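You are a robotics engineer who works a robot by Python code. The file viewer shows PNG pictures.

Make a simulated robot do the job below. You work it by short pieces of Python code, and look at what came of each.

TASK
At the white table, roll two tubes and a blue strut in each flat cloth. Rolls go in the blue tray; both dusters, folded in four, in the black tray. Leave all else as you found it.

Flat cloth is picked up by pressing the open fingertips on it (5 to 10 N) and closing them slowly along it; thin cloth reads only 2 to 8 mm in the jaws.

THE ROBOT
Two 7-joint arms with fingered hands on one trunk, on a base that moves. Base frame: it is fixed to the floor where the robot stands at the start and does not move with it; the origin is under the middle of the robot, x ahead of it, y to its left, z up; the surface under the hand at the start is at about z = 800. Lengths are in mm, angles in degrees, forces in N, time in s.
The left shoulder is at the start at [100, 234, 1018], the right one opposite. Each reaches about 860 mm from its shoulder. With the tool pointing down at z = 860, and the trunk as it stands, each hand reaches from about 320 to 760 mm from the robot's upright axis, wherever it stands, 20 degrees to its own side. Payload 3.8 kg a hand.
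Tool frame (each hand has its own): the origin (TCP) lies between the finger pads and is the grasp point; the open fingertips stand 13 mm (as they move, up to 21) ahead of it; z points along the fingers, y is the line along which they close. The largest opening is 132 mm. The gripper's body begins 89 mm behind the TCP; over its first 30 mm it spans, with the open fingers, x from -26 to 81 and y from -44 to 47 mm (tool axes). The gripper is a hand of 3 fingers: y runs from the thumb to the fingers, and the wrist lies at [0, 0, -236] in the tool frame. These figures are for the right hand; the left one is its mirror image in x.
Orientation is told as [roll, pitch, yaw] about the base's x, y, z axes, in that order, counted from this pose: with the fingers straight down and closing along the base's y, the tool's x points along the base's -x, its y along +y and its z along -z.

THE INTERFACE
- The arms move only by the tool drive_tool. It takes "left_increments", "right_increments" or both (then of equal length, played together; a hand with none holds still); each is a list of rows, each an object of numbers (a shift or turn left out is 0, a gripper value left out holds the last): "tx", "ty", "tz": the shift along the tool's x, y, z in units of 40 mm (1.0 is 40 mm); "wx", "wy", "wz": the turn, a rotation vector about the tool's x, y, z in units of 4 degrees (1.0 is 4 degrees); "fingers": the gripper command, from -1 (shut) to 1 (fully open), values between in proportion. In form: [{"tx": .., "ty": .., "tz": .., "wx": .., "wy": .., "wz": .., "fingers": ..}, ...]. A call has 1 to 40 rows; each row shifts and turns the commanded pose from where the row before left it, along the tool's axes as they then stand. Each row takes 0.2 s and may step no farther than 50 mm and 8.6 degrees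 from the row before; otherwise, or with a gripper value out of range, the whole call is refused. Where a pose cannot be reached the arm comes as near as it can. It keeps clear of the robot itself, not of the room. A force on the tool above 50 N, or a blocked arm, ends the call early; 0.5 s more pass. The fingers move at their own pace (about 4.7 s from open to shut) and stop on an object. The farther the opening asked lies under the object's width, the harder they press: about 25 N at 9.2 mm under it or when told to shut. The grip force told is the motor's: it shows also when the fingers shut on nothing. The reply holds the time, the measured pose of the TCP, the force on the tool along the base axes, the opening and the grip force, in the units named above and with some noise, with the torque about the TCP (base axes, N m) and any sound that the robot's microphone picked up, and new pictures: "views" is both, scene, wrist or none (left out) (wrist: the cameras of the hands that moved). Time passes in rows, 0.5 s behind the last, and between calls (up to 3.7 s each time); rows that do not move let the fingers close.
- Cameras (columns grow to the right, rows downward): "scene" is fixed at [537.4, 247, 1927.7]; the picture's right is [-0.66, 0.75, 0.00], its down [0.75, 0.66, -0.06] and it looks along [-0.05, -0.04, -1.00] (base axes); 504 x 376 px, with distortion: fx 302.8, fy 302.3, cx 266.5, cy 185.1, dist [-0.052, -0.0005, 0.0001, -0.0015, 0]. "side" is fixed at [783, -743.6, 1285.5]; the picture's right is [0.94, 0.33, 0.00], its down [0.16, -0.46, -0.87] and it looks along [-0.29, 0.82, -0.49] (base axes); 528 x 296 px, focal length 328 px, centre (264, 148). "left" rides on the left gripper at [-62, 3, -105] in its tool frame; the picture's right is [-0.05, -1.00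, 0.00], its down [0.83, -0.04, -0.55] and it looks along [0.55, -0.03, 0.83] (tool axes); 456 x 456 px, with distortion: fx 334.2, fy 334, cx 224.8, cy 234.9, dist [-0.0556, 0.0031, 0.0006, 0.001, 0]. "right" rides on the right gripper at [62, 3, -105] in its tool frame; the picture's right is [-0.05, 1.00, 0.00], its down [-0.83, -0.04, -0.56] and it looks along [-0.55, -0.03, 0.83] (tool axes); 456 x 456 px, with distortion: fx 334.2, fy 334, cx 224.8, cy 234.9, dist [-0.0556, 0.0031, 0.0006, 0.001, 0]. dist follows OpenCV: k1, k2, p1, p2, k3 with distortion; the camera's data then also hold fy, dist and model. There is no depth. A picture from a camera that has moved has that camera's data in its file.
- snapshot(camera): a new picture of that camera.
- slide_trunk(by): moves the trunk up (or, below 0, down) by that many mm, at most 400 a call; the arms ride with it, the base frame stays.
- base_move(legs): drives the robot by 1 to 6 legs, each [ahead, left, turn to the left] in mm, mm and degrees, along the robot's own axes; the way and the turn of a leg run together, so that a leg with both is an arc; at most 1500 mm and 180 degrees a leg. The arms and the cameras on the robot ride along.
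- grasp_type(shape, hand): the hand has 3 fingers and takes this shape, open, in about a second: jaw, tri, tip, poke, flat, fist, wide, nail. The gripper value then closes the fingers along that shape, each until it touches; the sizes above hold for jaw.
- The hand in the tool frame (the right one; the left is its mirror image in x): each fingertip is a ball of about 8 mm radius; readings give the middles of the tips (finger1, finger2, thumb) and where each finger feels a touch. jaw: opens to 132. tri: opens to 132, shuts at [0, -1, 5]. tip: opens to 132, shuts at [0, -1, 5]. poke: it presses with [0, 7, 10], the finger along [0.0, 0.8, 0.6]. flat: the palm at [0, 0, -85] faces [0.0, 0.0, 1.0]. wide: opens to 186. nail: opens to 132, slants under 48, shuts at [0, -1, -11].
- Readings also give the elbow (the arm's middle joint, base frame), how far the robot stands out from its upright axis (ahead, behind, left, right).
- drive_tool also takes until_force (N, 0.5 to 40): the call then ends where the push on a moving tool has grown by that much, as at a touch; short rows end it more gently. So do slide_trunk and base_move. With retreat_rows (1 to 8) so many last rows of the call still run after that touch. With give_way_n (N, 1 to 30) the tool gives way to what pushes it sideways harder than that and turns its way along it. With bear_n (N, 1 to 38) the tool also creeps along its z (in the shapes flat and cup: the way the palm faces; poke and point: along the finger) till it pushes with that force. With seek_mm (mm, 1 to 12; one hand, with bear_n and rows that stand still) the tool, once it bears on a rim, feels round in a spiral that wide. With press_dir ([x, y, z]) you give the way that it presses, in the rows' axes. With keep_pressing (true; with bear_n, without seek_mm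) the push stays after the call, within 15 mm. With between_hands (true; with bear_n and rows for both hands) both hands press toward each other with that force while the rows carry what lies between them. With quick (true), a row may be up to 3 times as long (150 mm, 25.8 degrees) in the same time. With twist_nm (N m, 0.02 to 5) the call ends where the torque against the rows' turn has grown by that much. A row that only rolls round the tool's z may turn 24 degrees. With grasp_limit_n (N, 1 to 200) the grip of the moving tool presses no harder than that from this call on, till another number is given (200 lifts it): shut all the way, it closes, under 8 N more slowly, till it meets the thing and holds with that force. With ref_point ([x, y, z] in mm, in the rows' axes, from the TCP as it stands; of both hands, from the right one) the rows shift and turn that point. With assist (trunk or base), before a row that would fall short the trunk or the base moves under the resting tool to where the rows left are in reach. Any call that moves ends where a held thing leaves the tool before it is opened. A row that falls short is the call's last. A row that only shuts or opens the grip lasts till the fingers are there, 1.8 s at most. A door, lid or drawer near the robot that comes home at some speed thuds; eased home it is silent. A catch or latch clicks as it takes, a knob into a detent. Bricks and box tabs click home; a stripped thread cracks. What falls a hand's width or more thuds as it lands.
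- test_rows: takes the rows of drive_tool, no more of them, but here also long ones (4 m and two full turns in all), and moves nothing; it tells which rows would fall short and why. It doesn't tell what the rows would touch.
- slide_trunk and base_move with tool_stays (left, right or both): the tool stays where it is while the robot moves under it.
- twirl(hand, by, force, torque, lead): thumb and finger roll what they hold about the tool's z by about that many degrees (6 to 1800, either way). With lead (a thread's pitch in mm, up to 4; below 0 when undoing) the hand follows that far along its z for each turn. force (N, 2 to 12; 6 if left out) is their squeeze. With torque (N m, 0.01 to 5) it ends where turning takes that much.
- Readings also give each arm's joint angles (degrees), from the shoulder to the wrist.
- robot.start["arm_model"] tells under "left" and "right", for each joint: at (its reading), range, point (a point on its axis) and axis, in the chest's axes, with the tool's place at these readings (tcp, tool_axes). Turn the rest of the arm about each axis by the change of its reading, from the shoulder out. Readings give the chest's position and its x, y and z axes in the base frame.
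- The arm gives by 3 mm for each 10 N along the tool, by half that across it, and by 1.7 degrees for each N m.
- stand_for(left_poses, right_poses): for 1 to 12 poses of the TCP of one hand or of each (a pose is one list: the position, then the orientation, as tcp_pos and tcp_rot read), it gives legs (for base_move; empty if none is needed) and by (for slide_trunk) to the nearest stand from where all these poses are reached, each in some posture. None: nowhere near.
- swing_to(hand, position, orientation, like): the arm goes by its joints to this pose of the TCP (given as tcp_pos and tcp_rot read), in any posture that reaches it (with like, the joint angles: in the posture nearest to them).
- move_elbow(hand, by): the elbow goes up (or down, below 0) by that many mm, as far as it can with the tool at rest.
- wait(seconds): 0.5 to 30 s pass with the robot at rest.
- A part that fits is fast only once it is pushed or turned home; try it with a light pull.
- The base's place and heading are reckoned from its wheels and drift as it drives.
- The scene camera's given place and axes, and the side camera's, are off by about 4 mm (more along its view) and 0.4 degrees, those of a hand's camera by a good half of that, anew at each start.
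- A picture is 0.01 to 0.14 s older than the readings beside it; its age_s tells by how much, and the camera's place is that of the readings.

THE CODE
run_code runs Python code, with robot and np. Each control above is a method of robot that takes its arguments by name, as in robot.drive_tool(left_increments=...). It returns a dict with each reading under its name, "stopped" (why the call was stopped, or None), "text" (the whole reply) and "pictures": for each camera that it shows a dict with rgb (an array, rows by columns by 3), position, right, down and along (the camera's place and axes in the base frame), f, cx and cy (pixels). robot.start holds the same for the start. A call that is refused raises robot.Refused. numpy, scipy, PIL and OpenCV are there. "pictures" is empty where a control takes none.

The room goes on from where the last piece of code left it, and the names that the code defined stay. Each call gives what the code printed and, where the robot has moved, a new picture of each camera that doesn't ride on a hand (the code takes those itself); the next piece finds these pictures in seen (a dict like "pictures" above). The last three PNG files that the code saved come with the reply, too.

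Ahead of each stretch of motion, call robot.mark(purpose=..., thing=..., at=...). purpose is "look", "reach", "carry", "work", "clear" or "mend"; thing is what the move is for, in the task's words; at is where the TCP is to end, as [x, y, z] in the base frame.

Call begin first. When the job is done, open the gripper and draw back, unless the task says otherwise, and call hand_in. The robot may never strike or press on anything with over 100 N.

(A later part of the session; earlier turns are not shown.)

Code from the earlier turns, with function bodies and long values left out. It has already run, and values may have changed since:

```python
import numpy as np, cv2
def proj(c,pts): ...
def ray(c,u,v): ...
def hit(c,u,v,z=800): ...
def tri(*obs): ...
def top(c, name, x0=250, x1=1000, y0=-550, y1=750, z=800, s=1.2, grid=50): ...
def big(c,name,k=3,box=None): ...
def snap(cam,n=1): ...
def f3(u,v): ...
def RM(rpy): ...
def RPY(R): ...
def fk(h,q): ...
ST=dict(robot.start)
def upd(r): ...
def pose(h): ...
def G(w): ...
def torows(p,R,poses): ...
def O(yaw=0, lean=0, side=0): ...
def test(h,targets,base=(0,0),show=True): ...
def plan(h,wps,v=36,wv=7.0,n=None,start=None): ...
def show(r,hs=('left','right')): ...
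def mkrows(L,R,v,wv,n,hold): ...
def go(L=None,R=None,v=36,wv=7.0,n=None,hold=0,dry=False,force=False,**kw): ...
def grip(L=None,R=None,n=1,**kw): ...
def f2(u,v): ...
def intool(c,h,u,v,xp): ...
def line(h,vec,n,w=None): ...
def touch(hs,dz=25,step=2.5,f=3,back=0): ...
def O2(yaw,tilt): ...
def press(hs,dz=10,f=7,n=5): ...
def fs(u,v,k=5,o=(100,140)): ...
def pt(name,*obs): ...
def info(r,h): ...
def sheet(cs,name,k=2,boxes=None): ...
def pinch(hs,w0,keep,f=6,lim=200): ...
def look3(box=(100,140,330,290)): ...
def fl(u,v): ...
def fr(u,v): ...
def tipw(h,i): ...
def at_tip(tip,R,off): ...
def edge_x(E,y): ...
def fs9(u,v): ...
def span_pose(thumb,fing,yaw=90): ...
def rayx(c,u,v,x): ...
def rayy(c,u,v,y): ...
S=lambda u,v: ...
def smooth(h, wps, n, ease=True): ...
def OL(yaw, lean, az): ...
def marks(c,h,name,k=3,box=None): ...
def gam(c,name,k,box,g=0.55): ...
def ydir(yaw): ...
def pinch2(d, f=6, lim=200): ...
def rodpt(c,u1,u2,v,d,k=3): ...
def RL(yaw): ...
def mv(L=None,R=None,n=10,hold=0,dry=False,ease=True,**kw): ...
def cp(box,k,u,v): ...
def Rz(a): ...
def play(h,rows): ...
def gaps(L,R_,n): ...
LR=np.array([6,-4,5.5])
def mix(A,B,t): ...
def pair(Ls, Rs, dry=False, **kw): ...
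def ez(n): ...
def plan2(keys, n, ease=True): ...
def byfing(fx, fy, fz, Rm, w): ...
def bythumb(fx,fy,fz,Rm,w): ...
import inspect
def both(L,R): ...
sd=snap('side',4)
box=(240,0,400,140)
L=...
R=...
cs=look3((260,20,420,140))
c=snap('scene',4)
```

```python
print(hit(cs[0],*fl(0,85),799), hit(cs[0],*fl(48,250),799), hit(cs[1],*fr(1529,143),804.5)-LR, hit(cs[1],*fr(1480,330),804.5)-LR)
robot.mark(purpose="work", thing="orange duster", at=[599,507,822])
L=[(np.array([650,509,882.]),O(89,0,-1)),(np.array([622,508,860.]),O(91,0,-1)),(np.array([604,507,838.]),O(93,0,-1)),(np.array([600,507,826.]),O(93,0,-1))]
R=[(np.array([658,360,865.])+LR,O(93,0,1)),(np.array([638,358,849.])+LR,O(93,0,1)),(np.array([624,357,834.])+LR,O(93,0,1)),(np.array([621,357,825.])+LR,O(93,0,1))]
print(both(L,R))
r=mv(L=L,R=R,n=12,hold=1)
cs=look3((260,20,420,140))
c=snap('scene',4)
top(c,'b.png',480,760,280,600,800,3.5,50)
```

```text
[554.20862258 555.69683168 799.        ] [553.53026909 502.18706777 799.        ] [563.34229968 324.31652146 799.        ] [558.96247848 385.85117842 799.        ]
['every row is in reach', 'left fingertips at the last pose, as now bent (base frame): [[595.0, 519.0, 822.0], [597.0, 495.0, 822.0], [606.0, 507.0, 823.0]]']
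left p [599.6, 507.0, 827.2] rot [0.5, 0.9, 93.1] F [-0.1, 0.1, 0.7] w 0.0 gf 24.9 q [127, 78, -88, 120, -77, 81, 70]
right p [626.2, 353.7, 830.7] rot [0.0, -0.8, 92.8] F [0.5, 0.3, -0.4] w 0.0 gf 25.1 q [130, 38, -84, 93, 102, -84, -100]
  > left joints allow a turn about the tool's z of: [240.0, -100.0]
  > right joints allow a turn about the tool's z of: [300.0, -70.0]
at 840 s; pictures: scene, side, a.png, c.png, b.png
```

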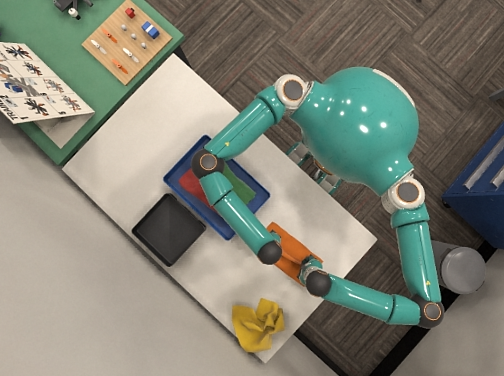

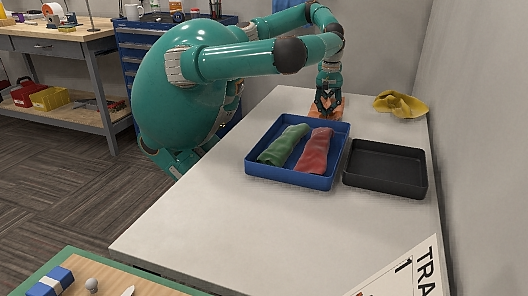

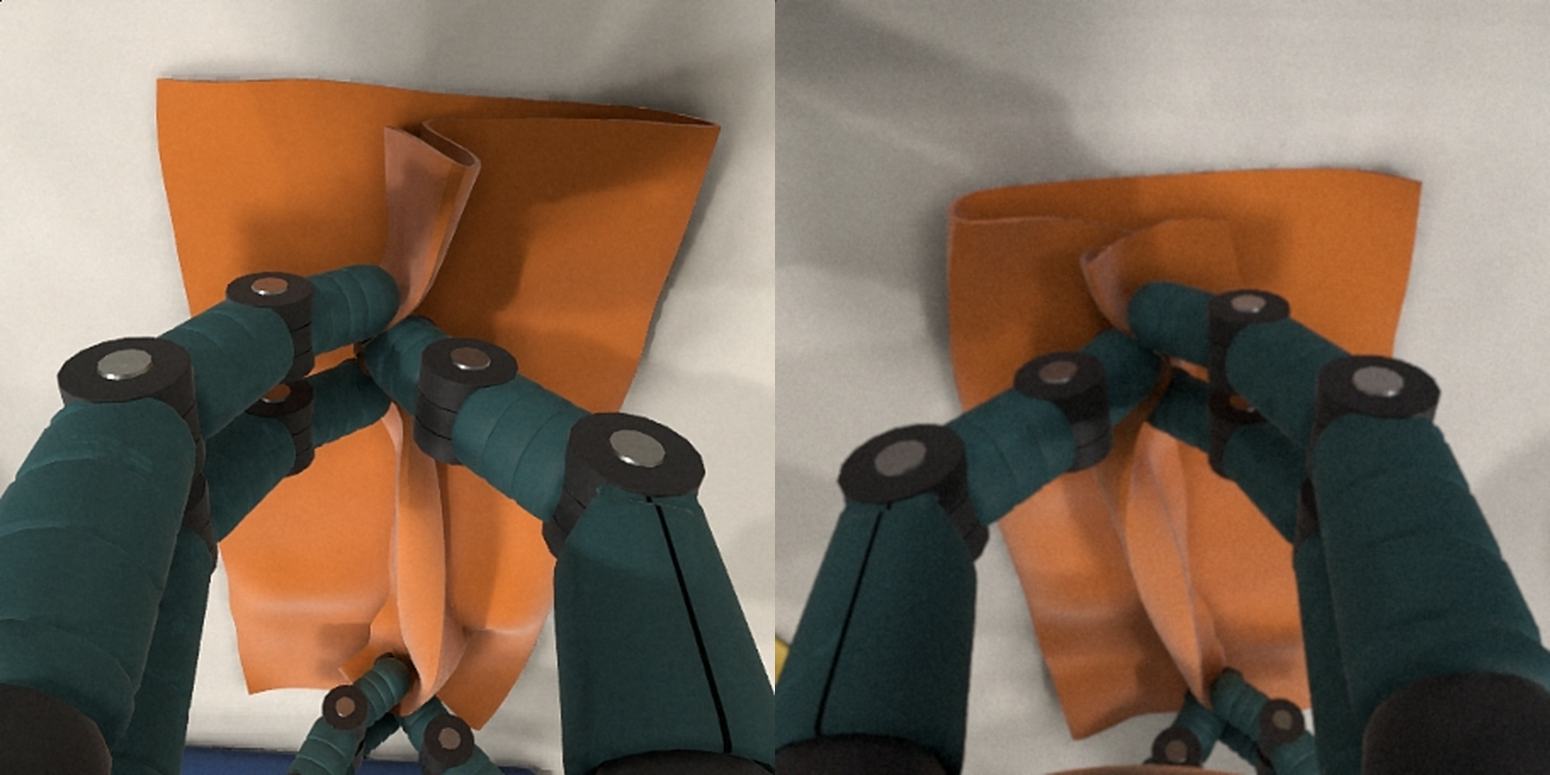

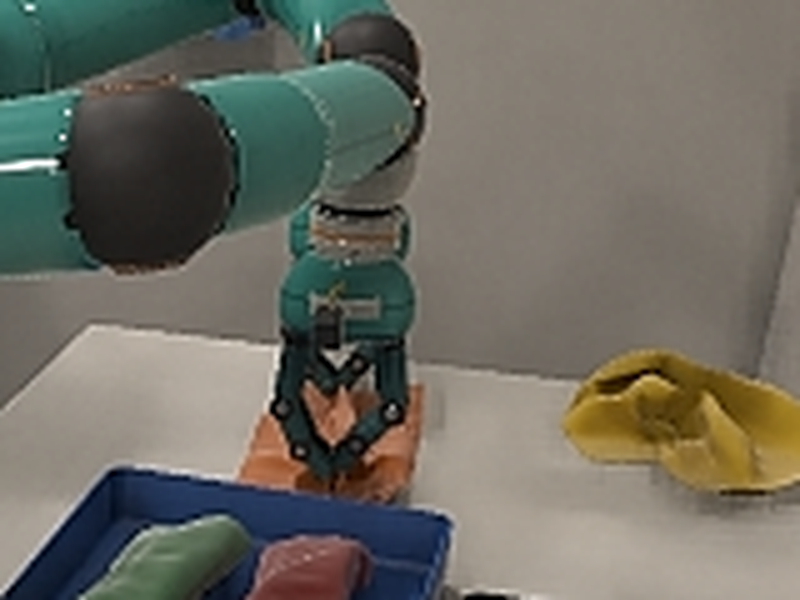

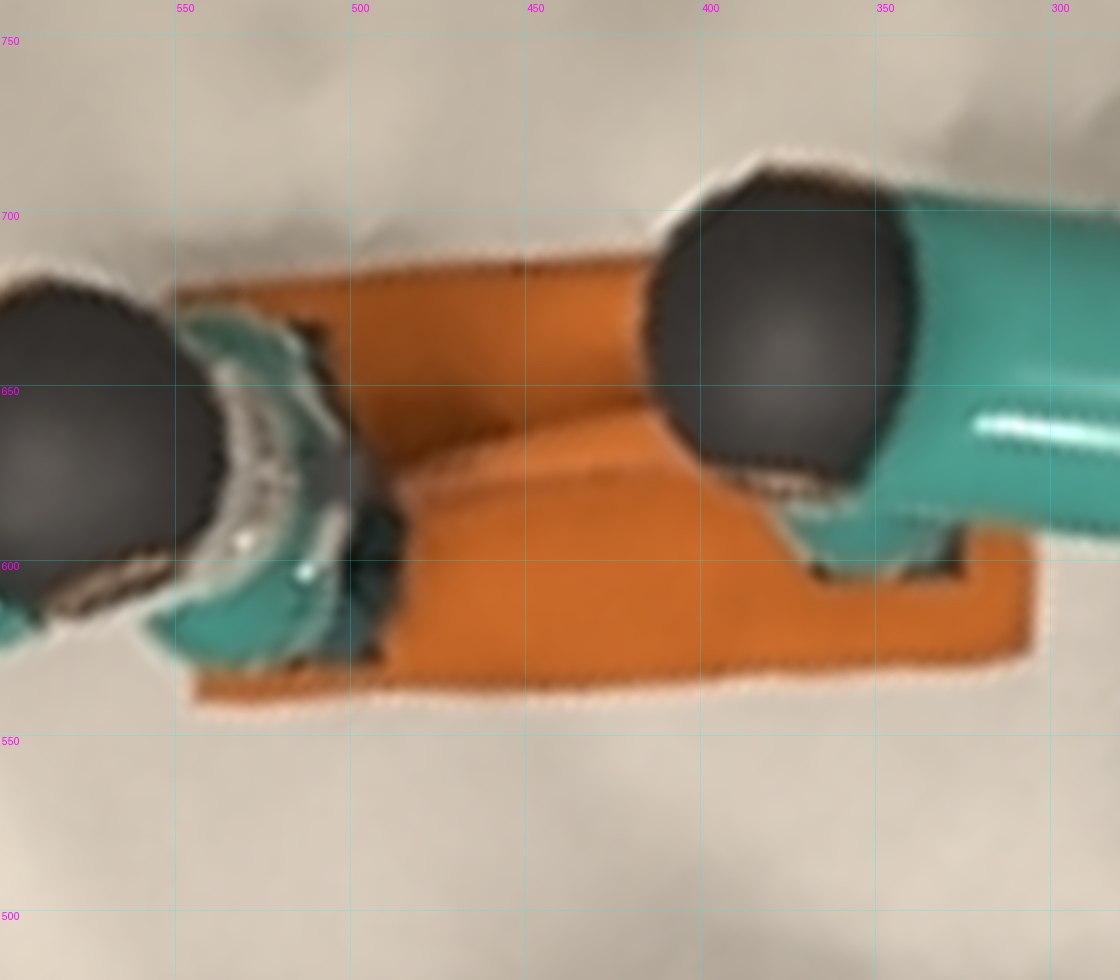

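```python
robot.mark(purpose="clear", thing="orange duster", at=[580,507,826])
pl,Rl=pose('left'); pr,Rr=pose('right')
n=10
Ls=[(pl+Rl[:,1]*(22*(i+1)/n),Rl,44*(i+1)/n) for i in range(n)]
Rs=[(pr+Rr[:,1]*(22*(i+1)/n),Rr,44*(i+1)/n) for i in range(n)]
r=pair(Ls+[Ls[-1]]*2,Rs+[Rs[-1]]*2)
cs=look3((260,20,420,140))
c=snap('scene',4)
top(c,'b.png',480,760,280,600,800,3.5,50)
```

```text
left p [577.2, 505.7, 827.2] rot [0.5, 0.9, 93.1] F [0.0, 0.1, 0.6] w 43.0 gf 0.1 q [127, 80, -87, 124, -78, 80, 74]
right p [604.5, 352.6, 830.6] rot [0.0, -0.8, 92.8] F [0.6, 0.1, -0.5] w 44.9 gf 0.1 q [131, 39, -83, 98, 102, -84, -96]
  > left joints allow a turn about the tool's z of: [240.0, -100.0]
  > right joints allow a turn about the tool's z of: [300.0, -70.0]
at 843 s; pictures: scene, side, a.png, c.png, b.png
```

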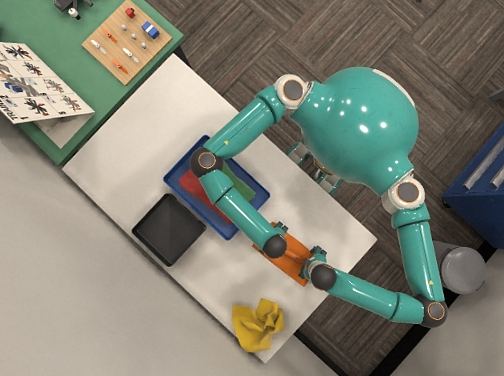

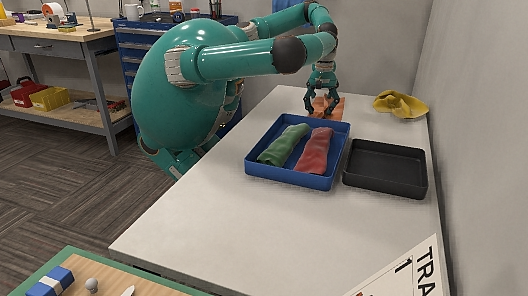

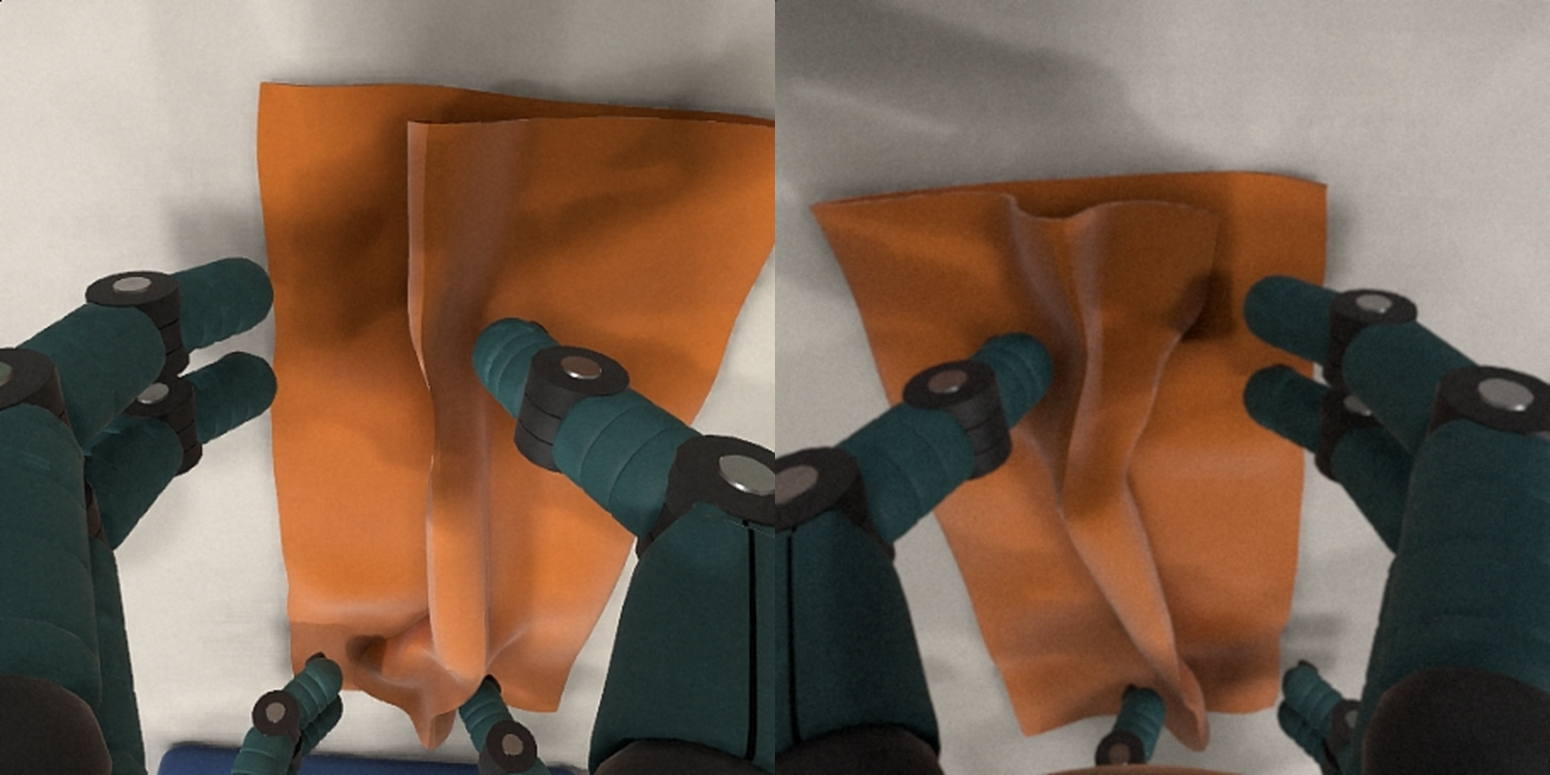

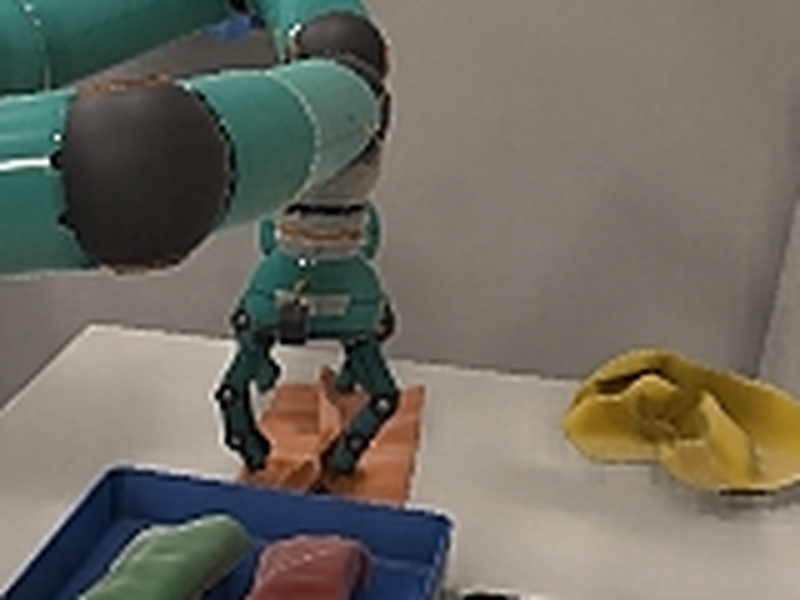

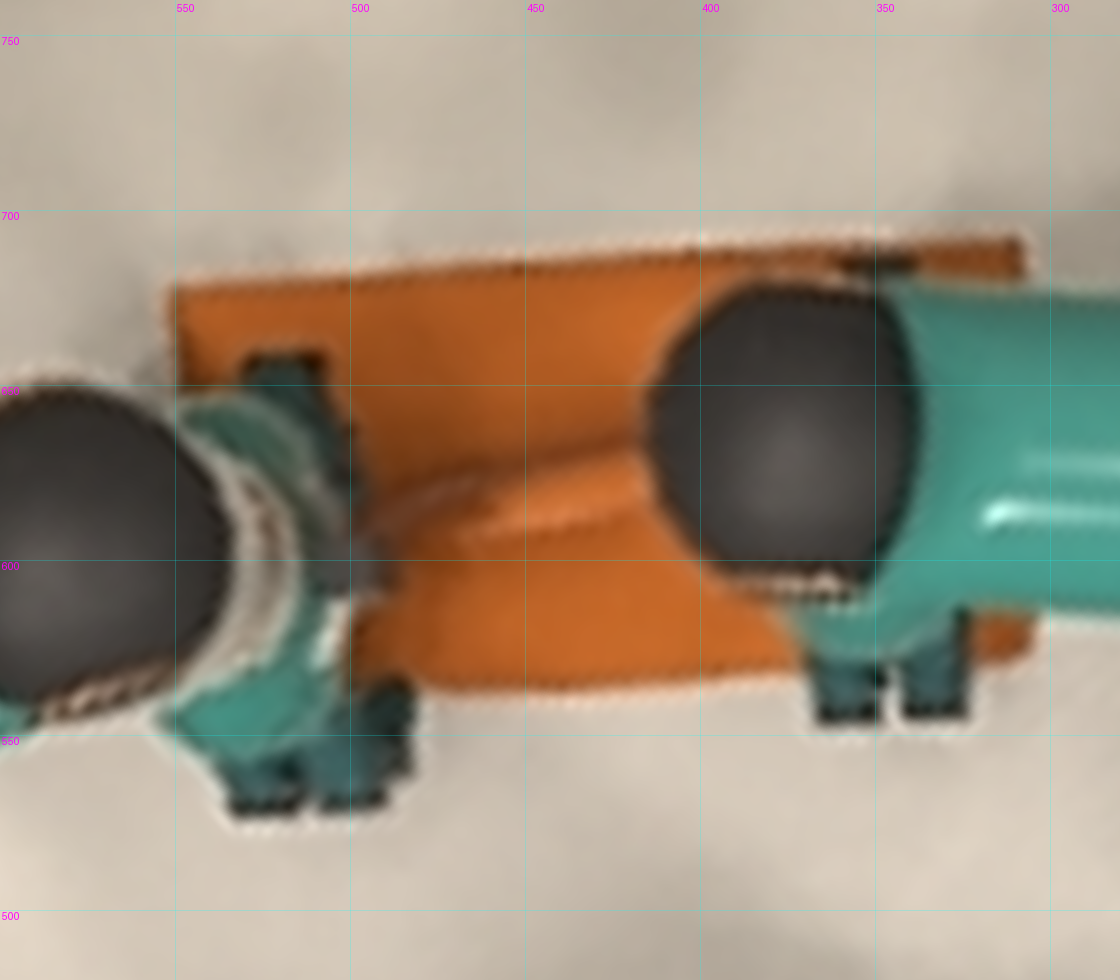

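```python
gam(cs[0],'a.png',3.2,(130,40,400,456),0.75)
gam(cs[1],'b.png',3.2,(60,80,350,456),0.75)
sd=snap('side',6)
gam(sd,'c.png',20,(300,85,352,125),0.75)
pt('L apex',(cs[0],*fl(428,122)),(cs[1],*fr(1203,750)))
pt('R apex',(cs[0],*fl(431,750)),(cs[1],*fr(1062,217)))
print([tipw('left',i) for i in range(3)]); print([tipw('right',i) for i in range(3)])
```

```text
Traceback (most recent call last):
  File "code259", line 1, in <module>
    gam(cs[0],'a.png',3.2,(130,40,400,456),0.75)
    ~~~^^^^^^^^^^^^^^^^^^^^^^^^^^^^^^^^^^^^^^^^^
  File "code120", line 4, in gam
    im=(255*(c['rgb']/255.)**g).astype(np.uint8); I=Image.fromarray(im).crop(box); I.resize((I.width*k,I.height*k),Image.BICUBIC).save(name)
                                                                                   ~~~~~~~~^^^^^^^^^^^^^^^^^^^^^^^^^^^^^^^^^^^^^^
TypeError: 'float' object cannot be interpreted as an integer
at 843 s; pictures: none, as the robot has not moved
```

```python
gam(cs[0],'a.png',3,(100,40,400,456),0.75)
gam(cs[1],'b.png',3,(20,80,350,456),0.75)
sd=snap('side',6)
gam(sd,'c.png',20,(300,85,352,125),0.75)
pt('L apex',(cs[0],*fl(428,122)),(cs[1],*fr(1203,750)))
pt('R apex',(cs[0],*fl(431,750)),(cs[1],*fr(1062,217)))
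print([tipw('left',i) for i in range(3)]); print([tipw('right',i) for i in range(3)])
```

```text
L apex [583.  554.1 818.3] [2.5 2.5]
R apex [619.9 320.5 822.8] [2.9 2.9]
[array([546.54276829, 516.28635774, 822.56932253]), array([547.64138923, 492.09296112, 821.65139457]), array([608.13156985, 507.21575026, 823.43164654])]
[array([574.71895507, 339.20158377, 825.33295096]), array([574.06582056, 362.79135216, 825.96242918]), array([636.04970854, 354.40057108, 826.50319209])]
at 843 s; pictures: a.png, b.png, c.png
```

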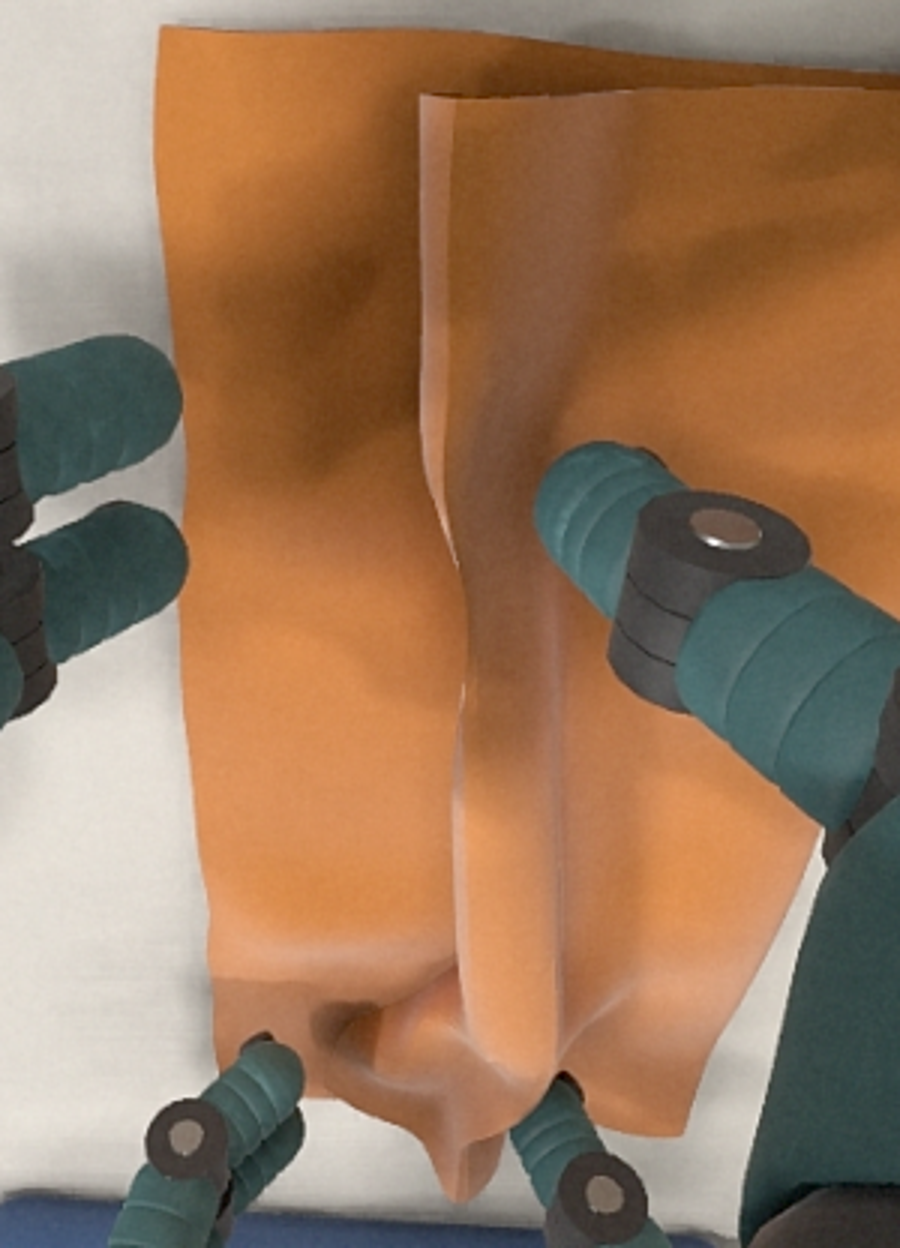

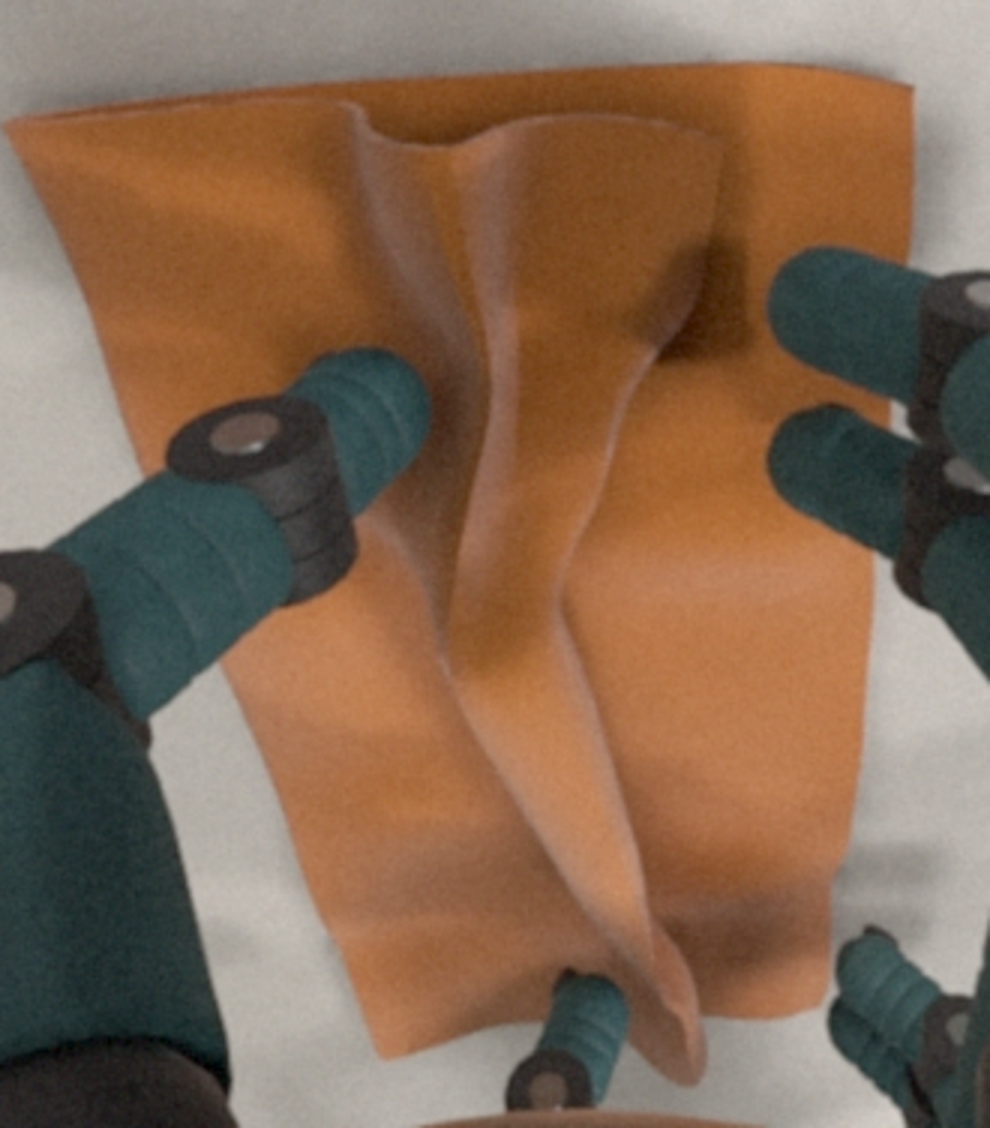

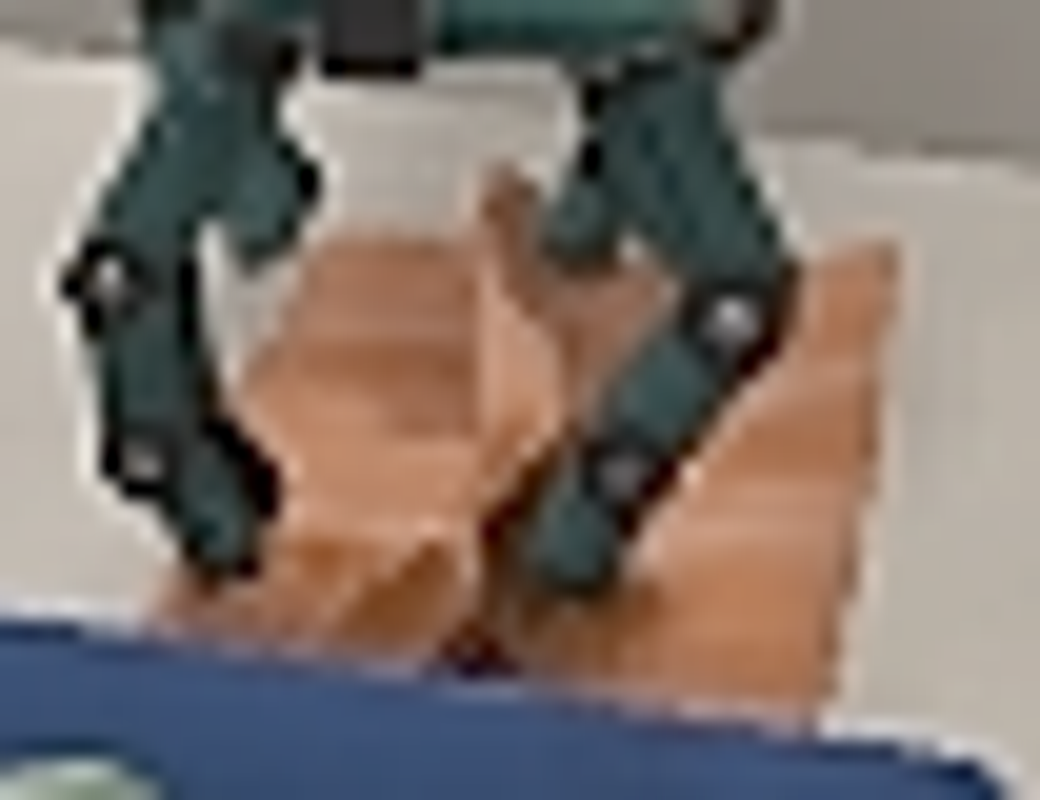

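```python
robot.mark(purpose="work", thing="orange duster", at=[608,346,818])
a=byfing(602,347,823,O(84,-1),26); b=byfing(602,347,813.5,O(84,-1),26)
r=mv(R=[a,b],n=7)
r=press(['right'],dz=3,f=3,n=3)
print([tipw('right',i) for i in range(3)])
cs=look3((260,20,420,140))
```

```text
right p [623.5, 344.9, 819.2] rot [0.8, -0.1, 83.9] F [0.3, 0.3, 0.1] w 25.8 gf 0.0 q [130, 39, -85, 94, 103, -83, -91]
  > right joints allow a turn about the tool's z of: [300.0, -80.0]
right p [623.4, 345.1, 818.9] rot [1.0, 0.1, 83.9] F [0.0, 0.2, 2.3] w 25.6 gf 0.1 q [130, 39, -85, 94, 103, -83, -91]
  > right joints allow a turn about the tool's z of: [300.0, -80.0]
None
[array([600.57165192, 335.5636139 , 814.19852533]), array([603.09526531, 359.0298462 , 815.05719714]), array([644.96589818, 342.48534821, 814.22072318])]
at 846 s; pictures: scene, side, a.png, c.png
```

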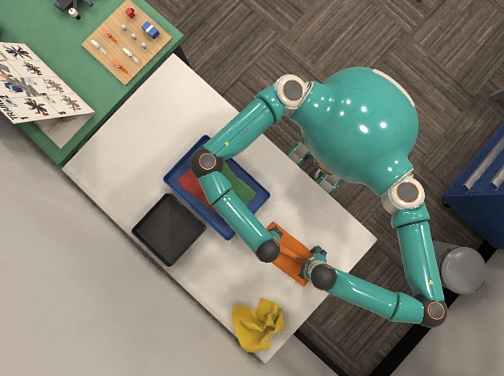

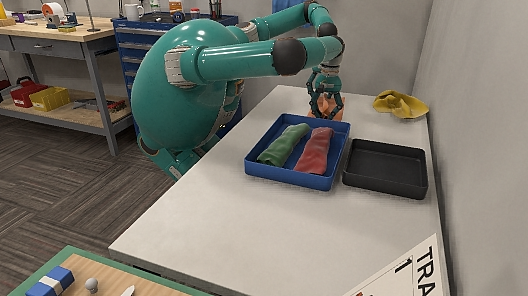

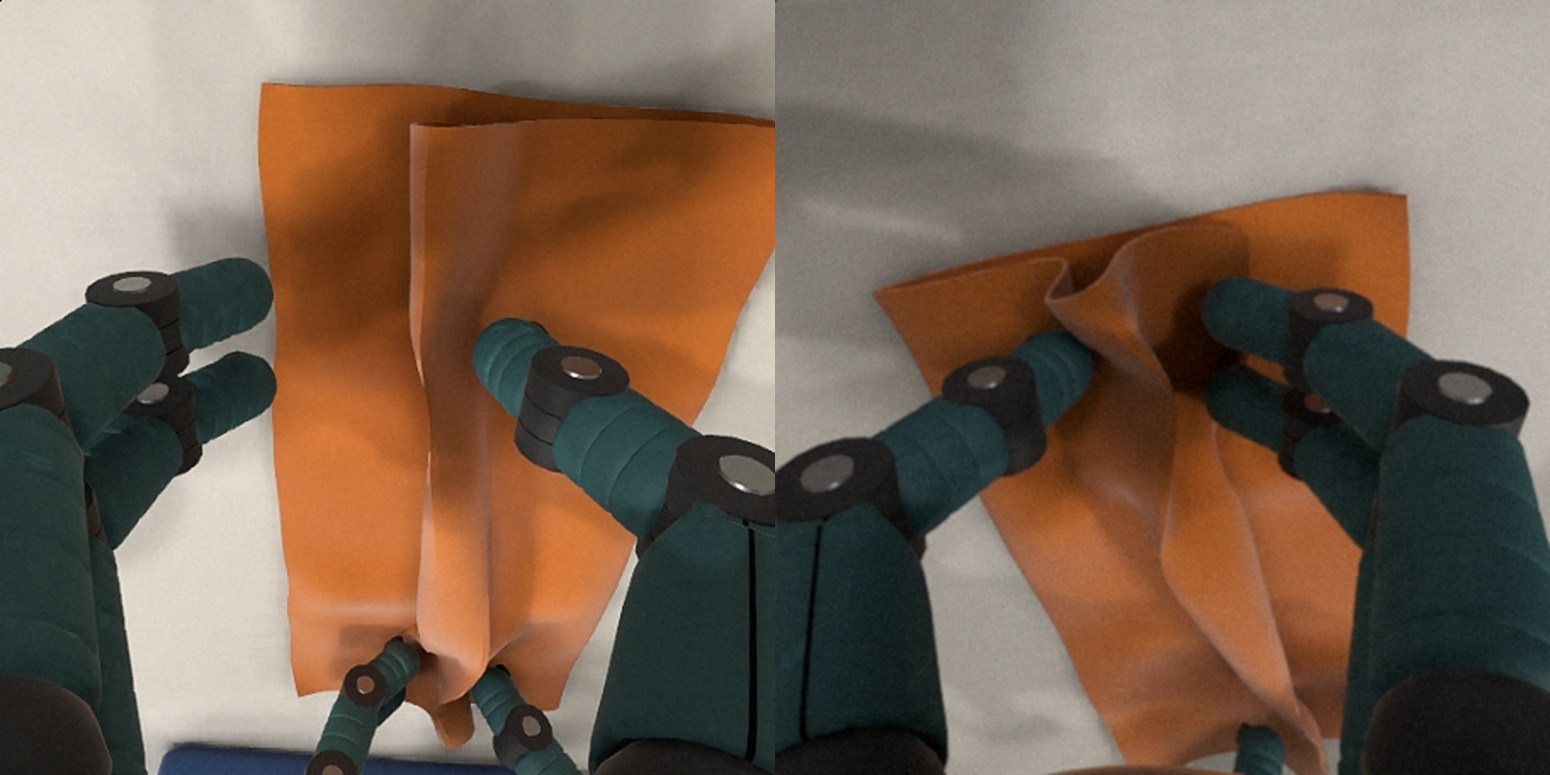

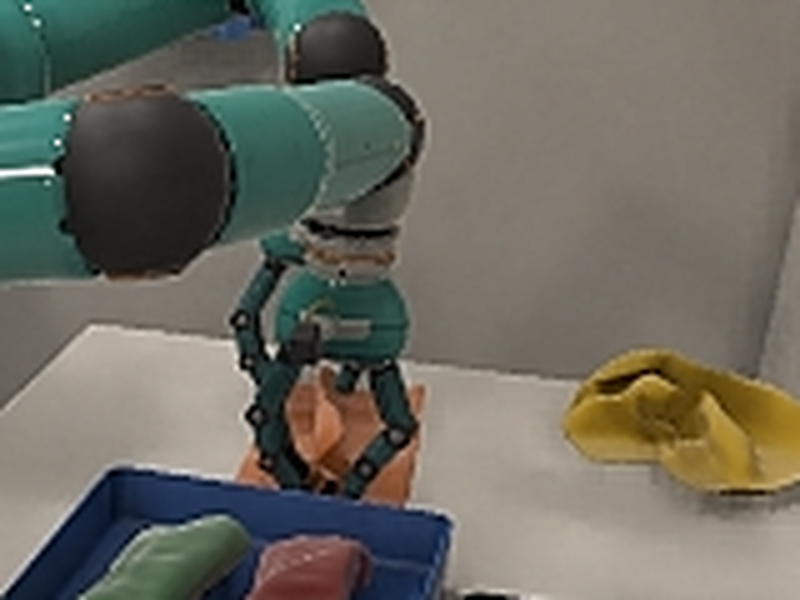

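```python
pr,Rr=pose('right')
def spread(h,w0,w1,f=3,n=9,keep=-1):
    rows=[dict(ty=(-keep)*(w1-w0)/2/n/40,fingers=G(w0+(w1-w0)*(i+1)/n)) for i in range(n)]+[dict(fingers=G(w1))]
    r=robot.drive_tool(**{h+'_increments':rows},bear_n=f); upd(r); show(r,[h]); return r
r=spread('right',26,58)
print([tipw('right',i) for i in range(3)])
cs=look3((260,20,420,140))
```

```text
right p [607.7, 346.1, 817.7] rot [1.2, 0.2, 83.9] F [-0.2, 0.2, 0.8] w 44.9 gf 7.3 q [130, 39, -85, 97, 102, -83, -88]
  > right joints allow a turn about the tool's z of: [290.0, -80.0]
[array([576.20568867, 337.18596775, 814.77794887]), array([577.97985438, 361.33372569, 814.61025148]), array([633.31844864, 343.45418113, 815.25976807])]
at 849 s; pictures: scene, side, a.png, c.png
```

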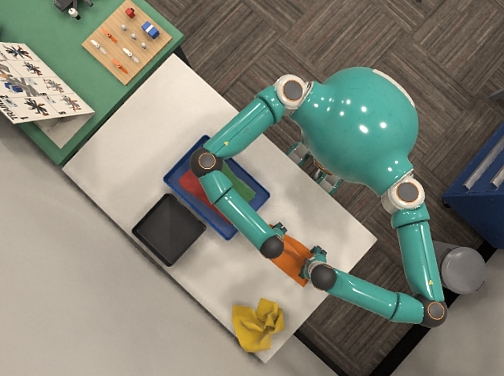

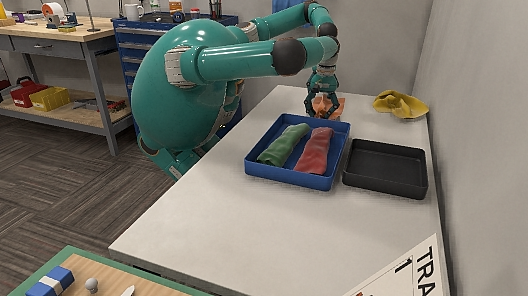

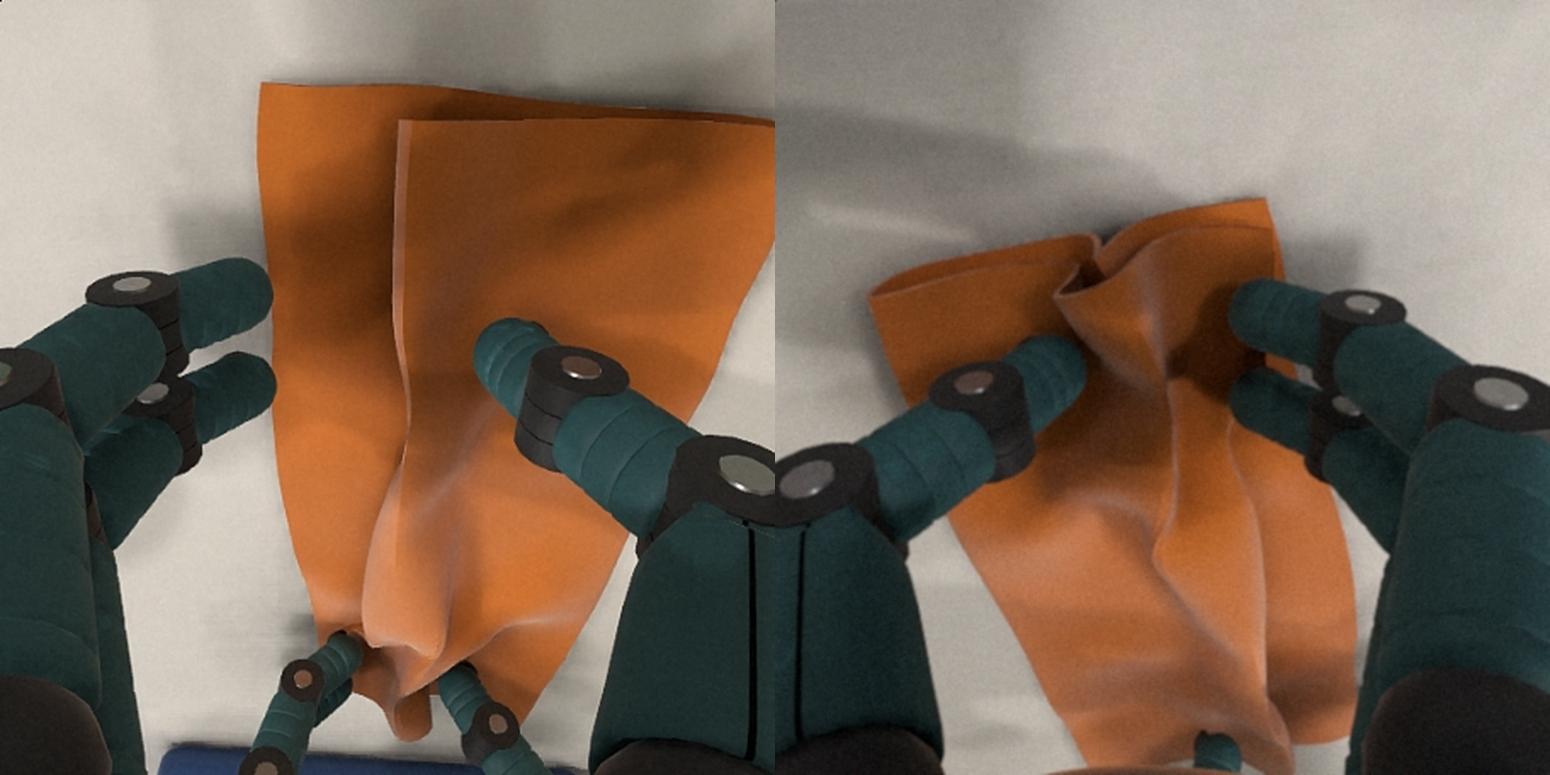

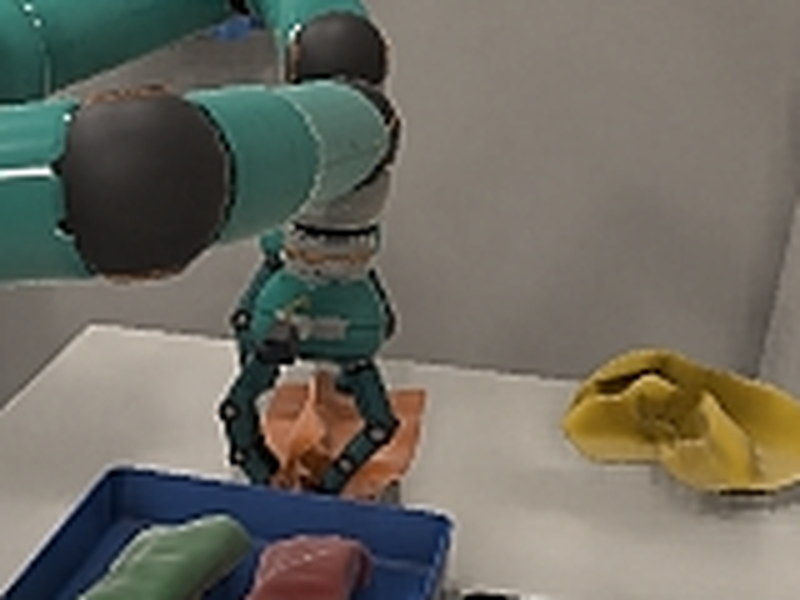

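```python
pr,Rr=pose('right')
print(ST['right_fingertips'])
r=mv(R=[(pr+np.array([0,0,3.]),Rr)],n=3,hold=1)
print(ST['right_fingertips'])
r=mv(R=[(pr+np.array([0,0,30.]),Rr)],n=4)
cs=look3((260,20,420,140))
top(cs[1],'b.png',520,720,290,580,806,4,10)
```

```text
[[12.2, 30.3, 3.6], [-12.0, 31.1, 3.7], [-0.1, -25.8, 1.9]]
right p [607.1, 346.1, 819.5] rot [1.1, 0.2, 83.9] F [0.1, 0.3, -0.7] w 35.9 gf 0.3 q [130, 39, -85, 97, 103, -83, -88]
  > right joints allow a turn about the tool's z of: [290.0, -80.0]
[[12.3, 25.7, 4.6], [-11.9, 25.3, 5.1], [-0.4, -24.4, 3.8]]
STOPPED stopped in row 3 (right hand): the held thing left the tool; the commanded pose is now the measured one
right p [608.0, 345.9, 838.2] rot [1.1, 0.2, 83.9] F [-0.1, 0.1, -0.3] w 56.3 gf 0.1 q [132, 40, -83, 97, 104, -85, -89]
  > right joints allow a turn about the tool's z of: [290.0, -80.0]
  > stopped in row 3 (right hand): the held thing left the tool; the commanded pose is now the measured one
at 851 s; pictures: scene, side, a.png, c.png, b.png
```

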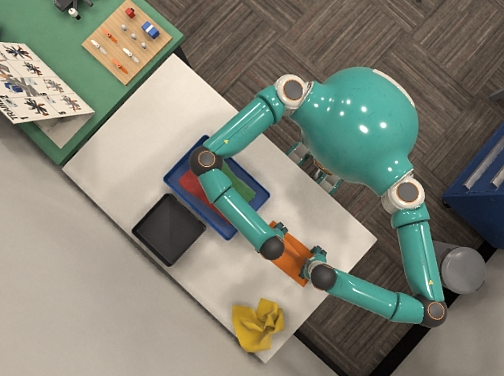

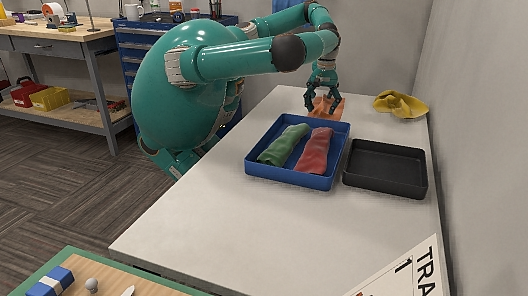

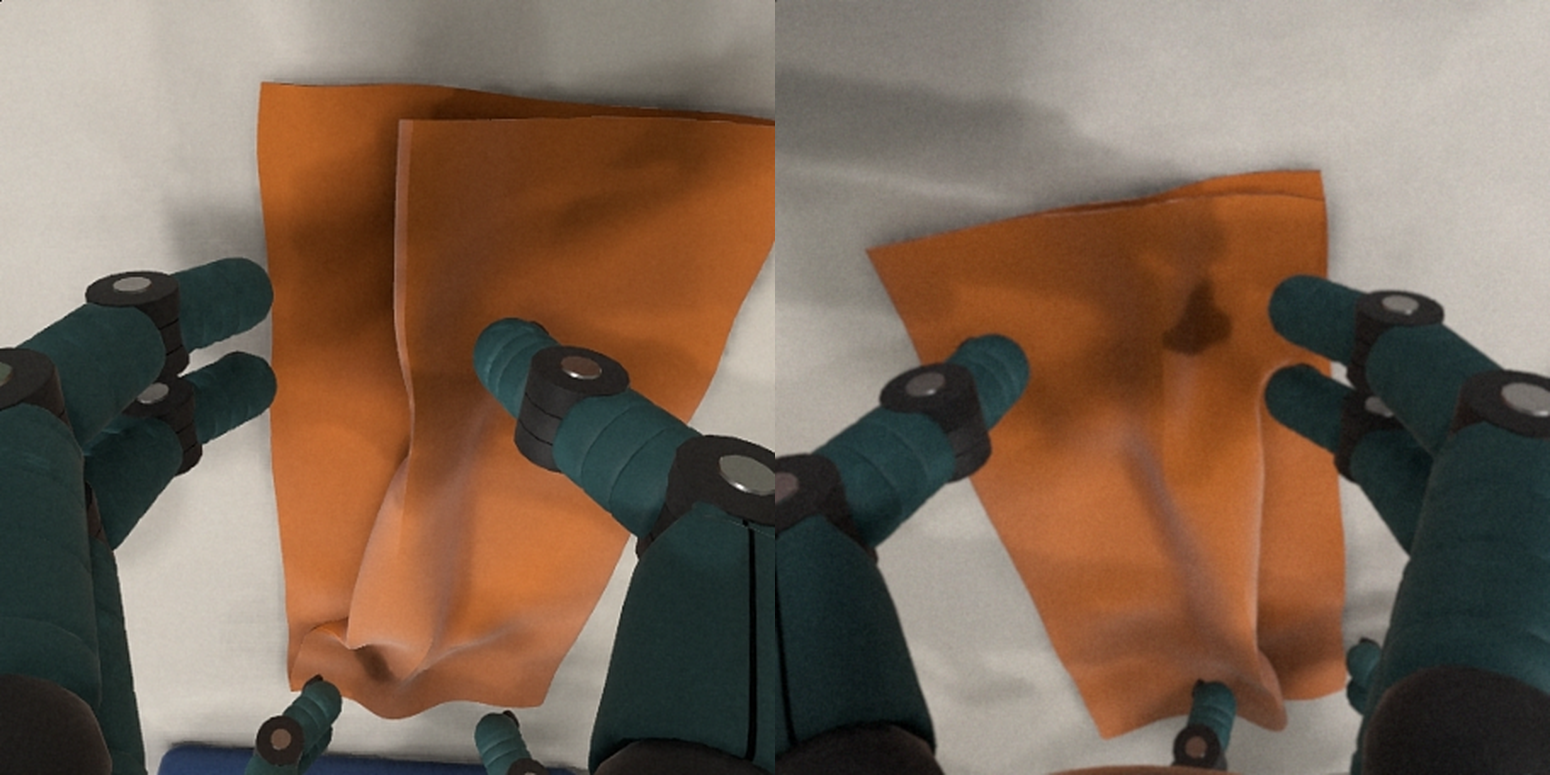

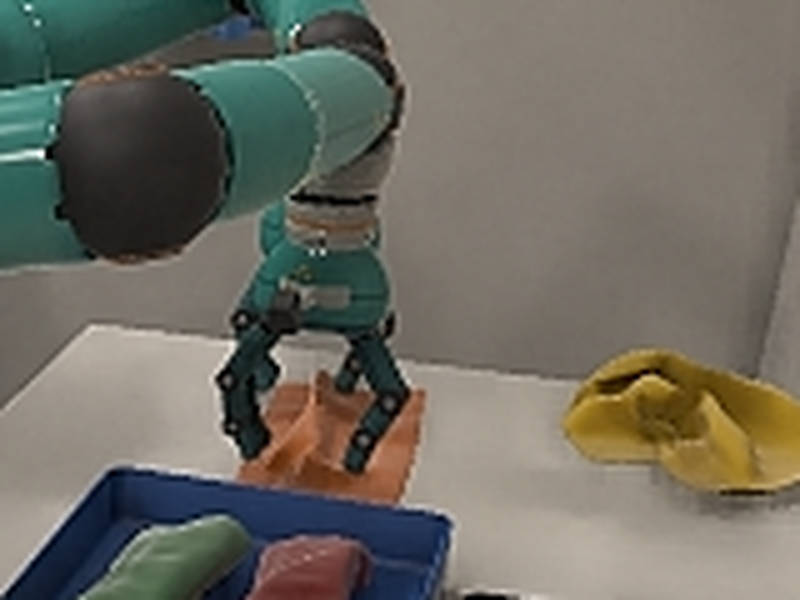

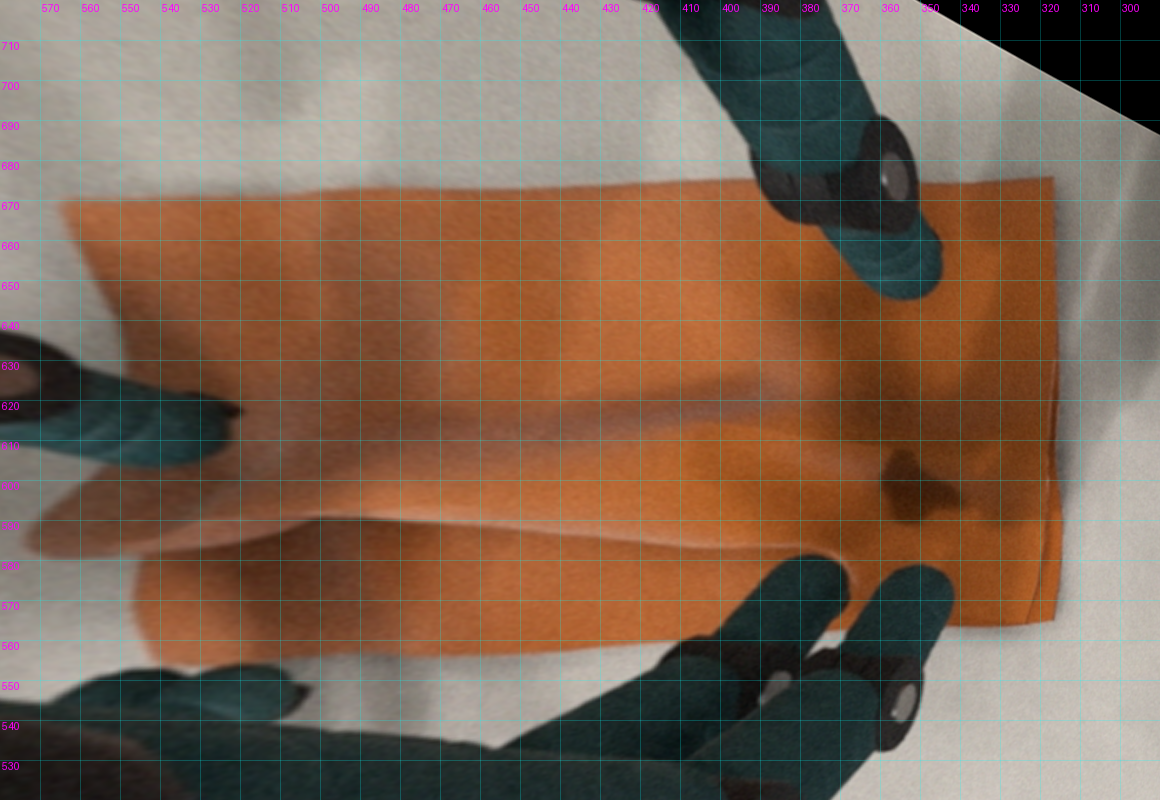

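```python
robot.mark(purpose="work", thing="orange duster", at=[595,526,812])
Rm=O(90,0)
way=[byfing(562,526,818,Rm,36),byfing(580,526,816,Rm,32),byfing(591,526,814,Rm,32)]
r=mv(L=way,n=9)
cs=look3((260,20,420,140))
print([tipw('left',i) for i in range(3)])
```

```text
left p [615.3, 526.1, 819.2] rot [-0.1, -0.1, 90.0] F [-0.6, 0.1, 0.6] w 31.9 gf 0.0 q [124, 79, -87, 117, -79, 82, 64]
  > left joints allow a turn about the tool's z of: [230.0, -110.0]
[array([591.60876274, 537.808781  , 814.17907135]), array([591.50841383, 514.00846849, 814.3373574 ]), array([640.70729169, 526.20725284, 815.0445186 ])]
at 853 s; pictures: scene, side, a.png, c.png
```

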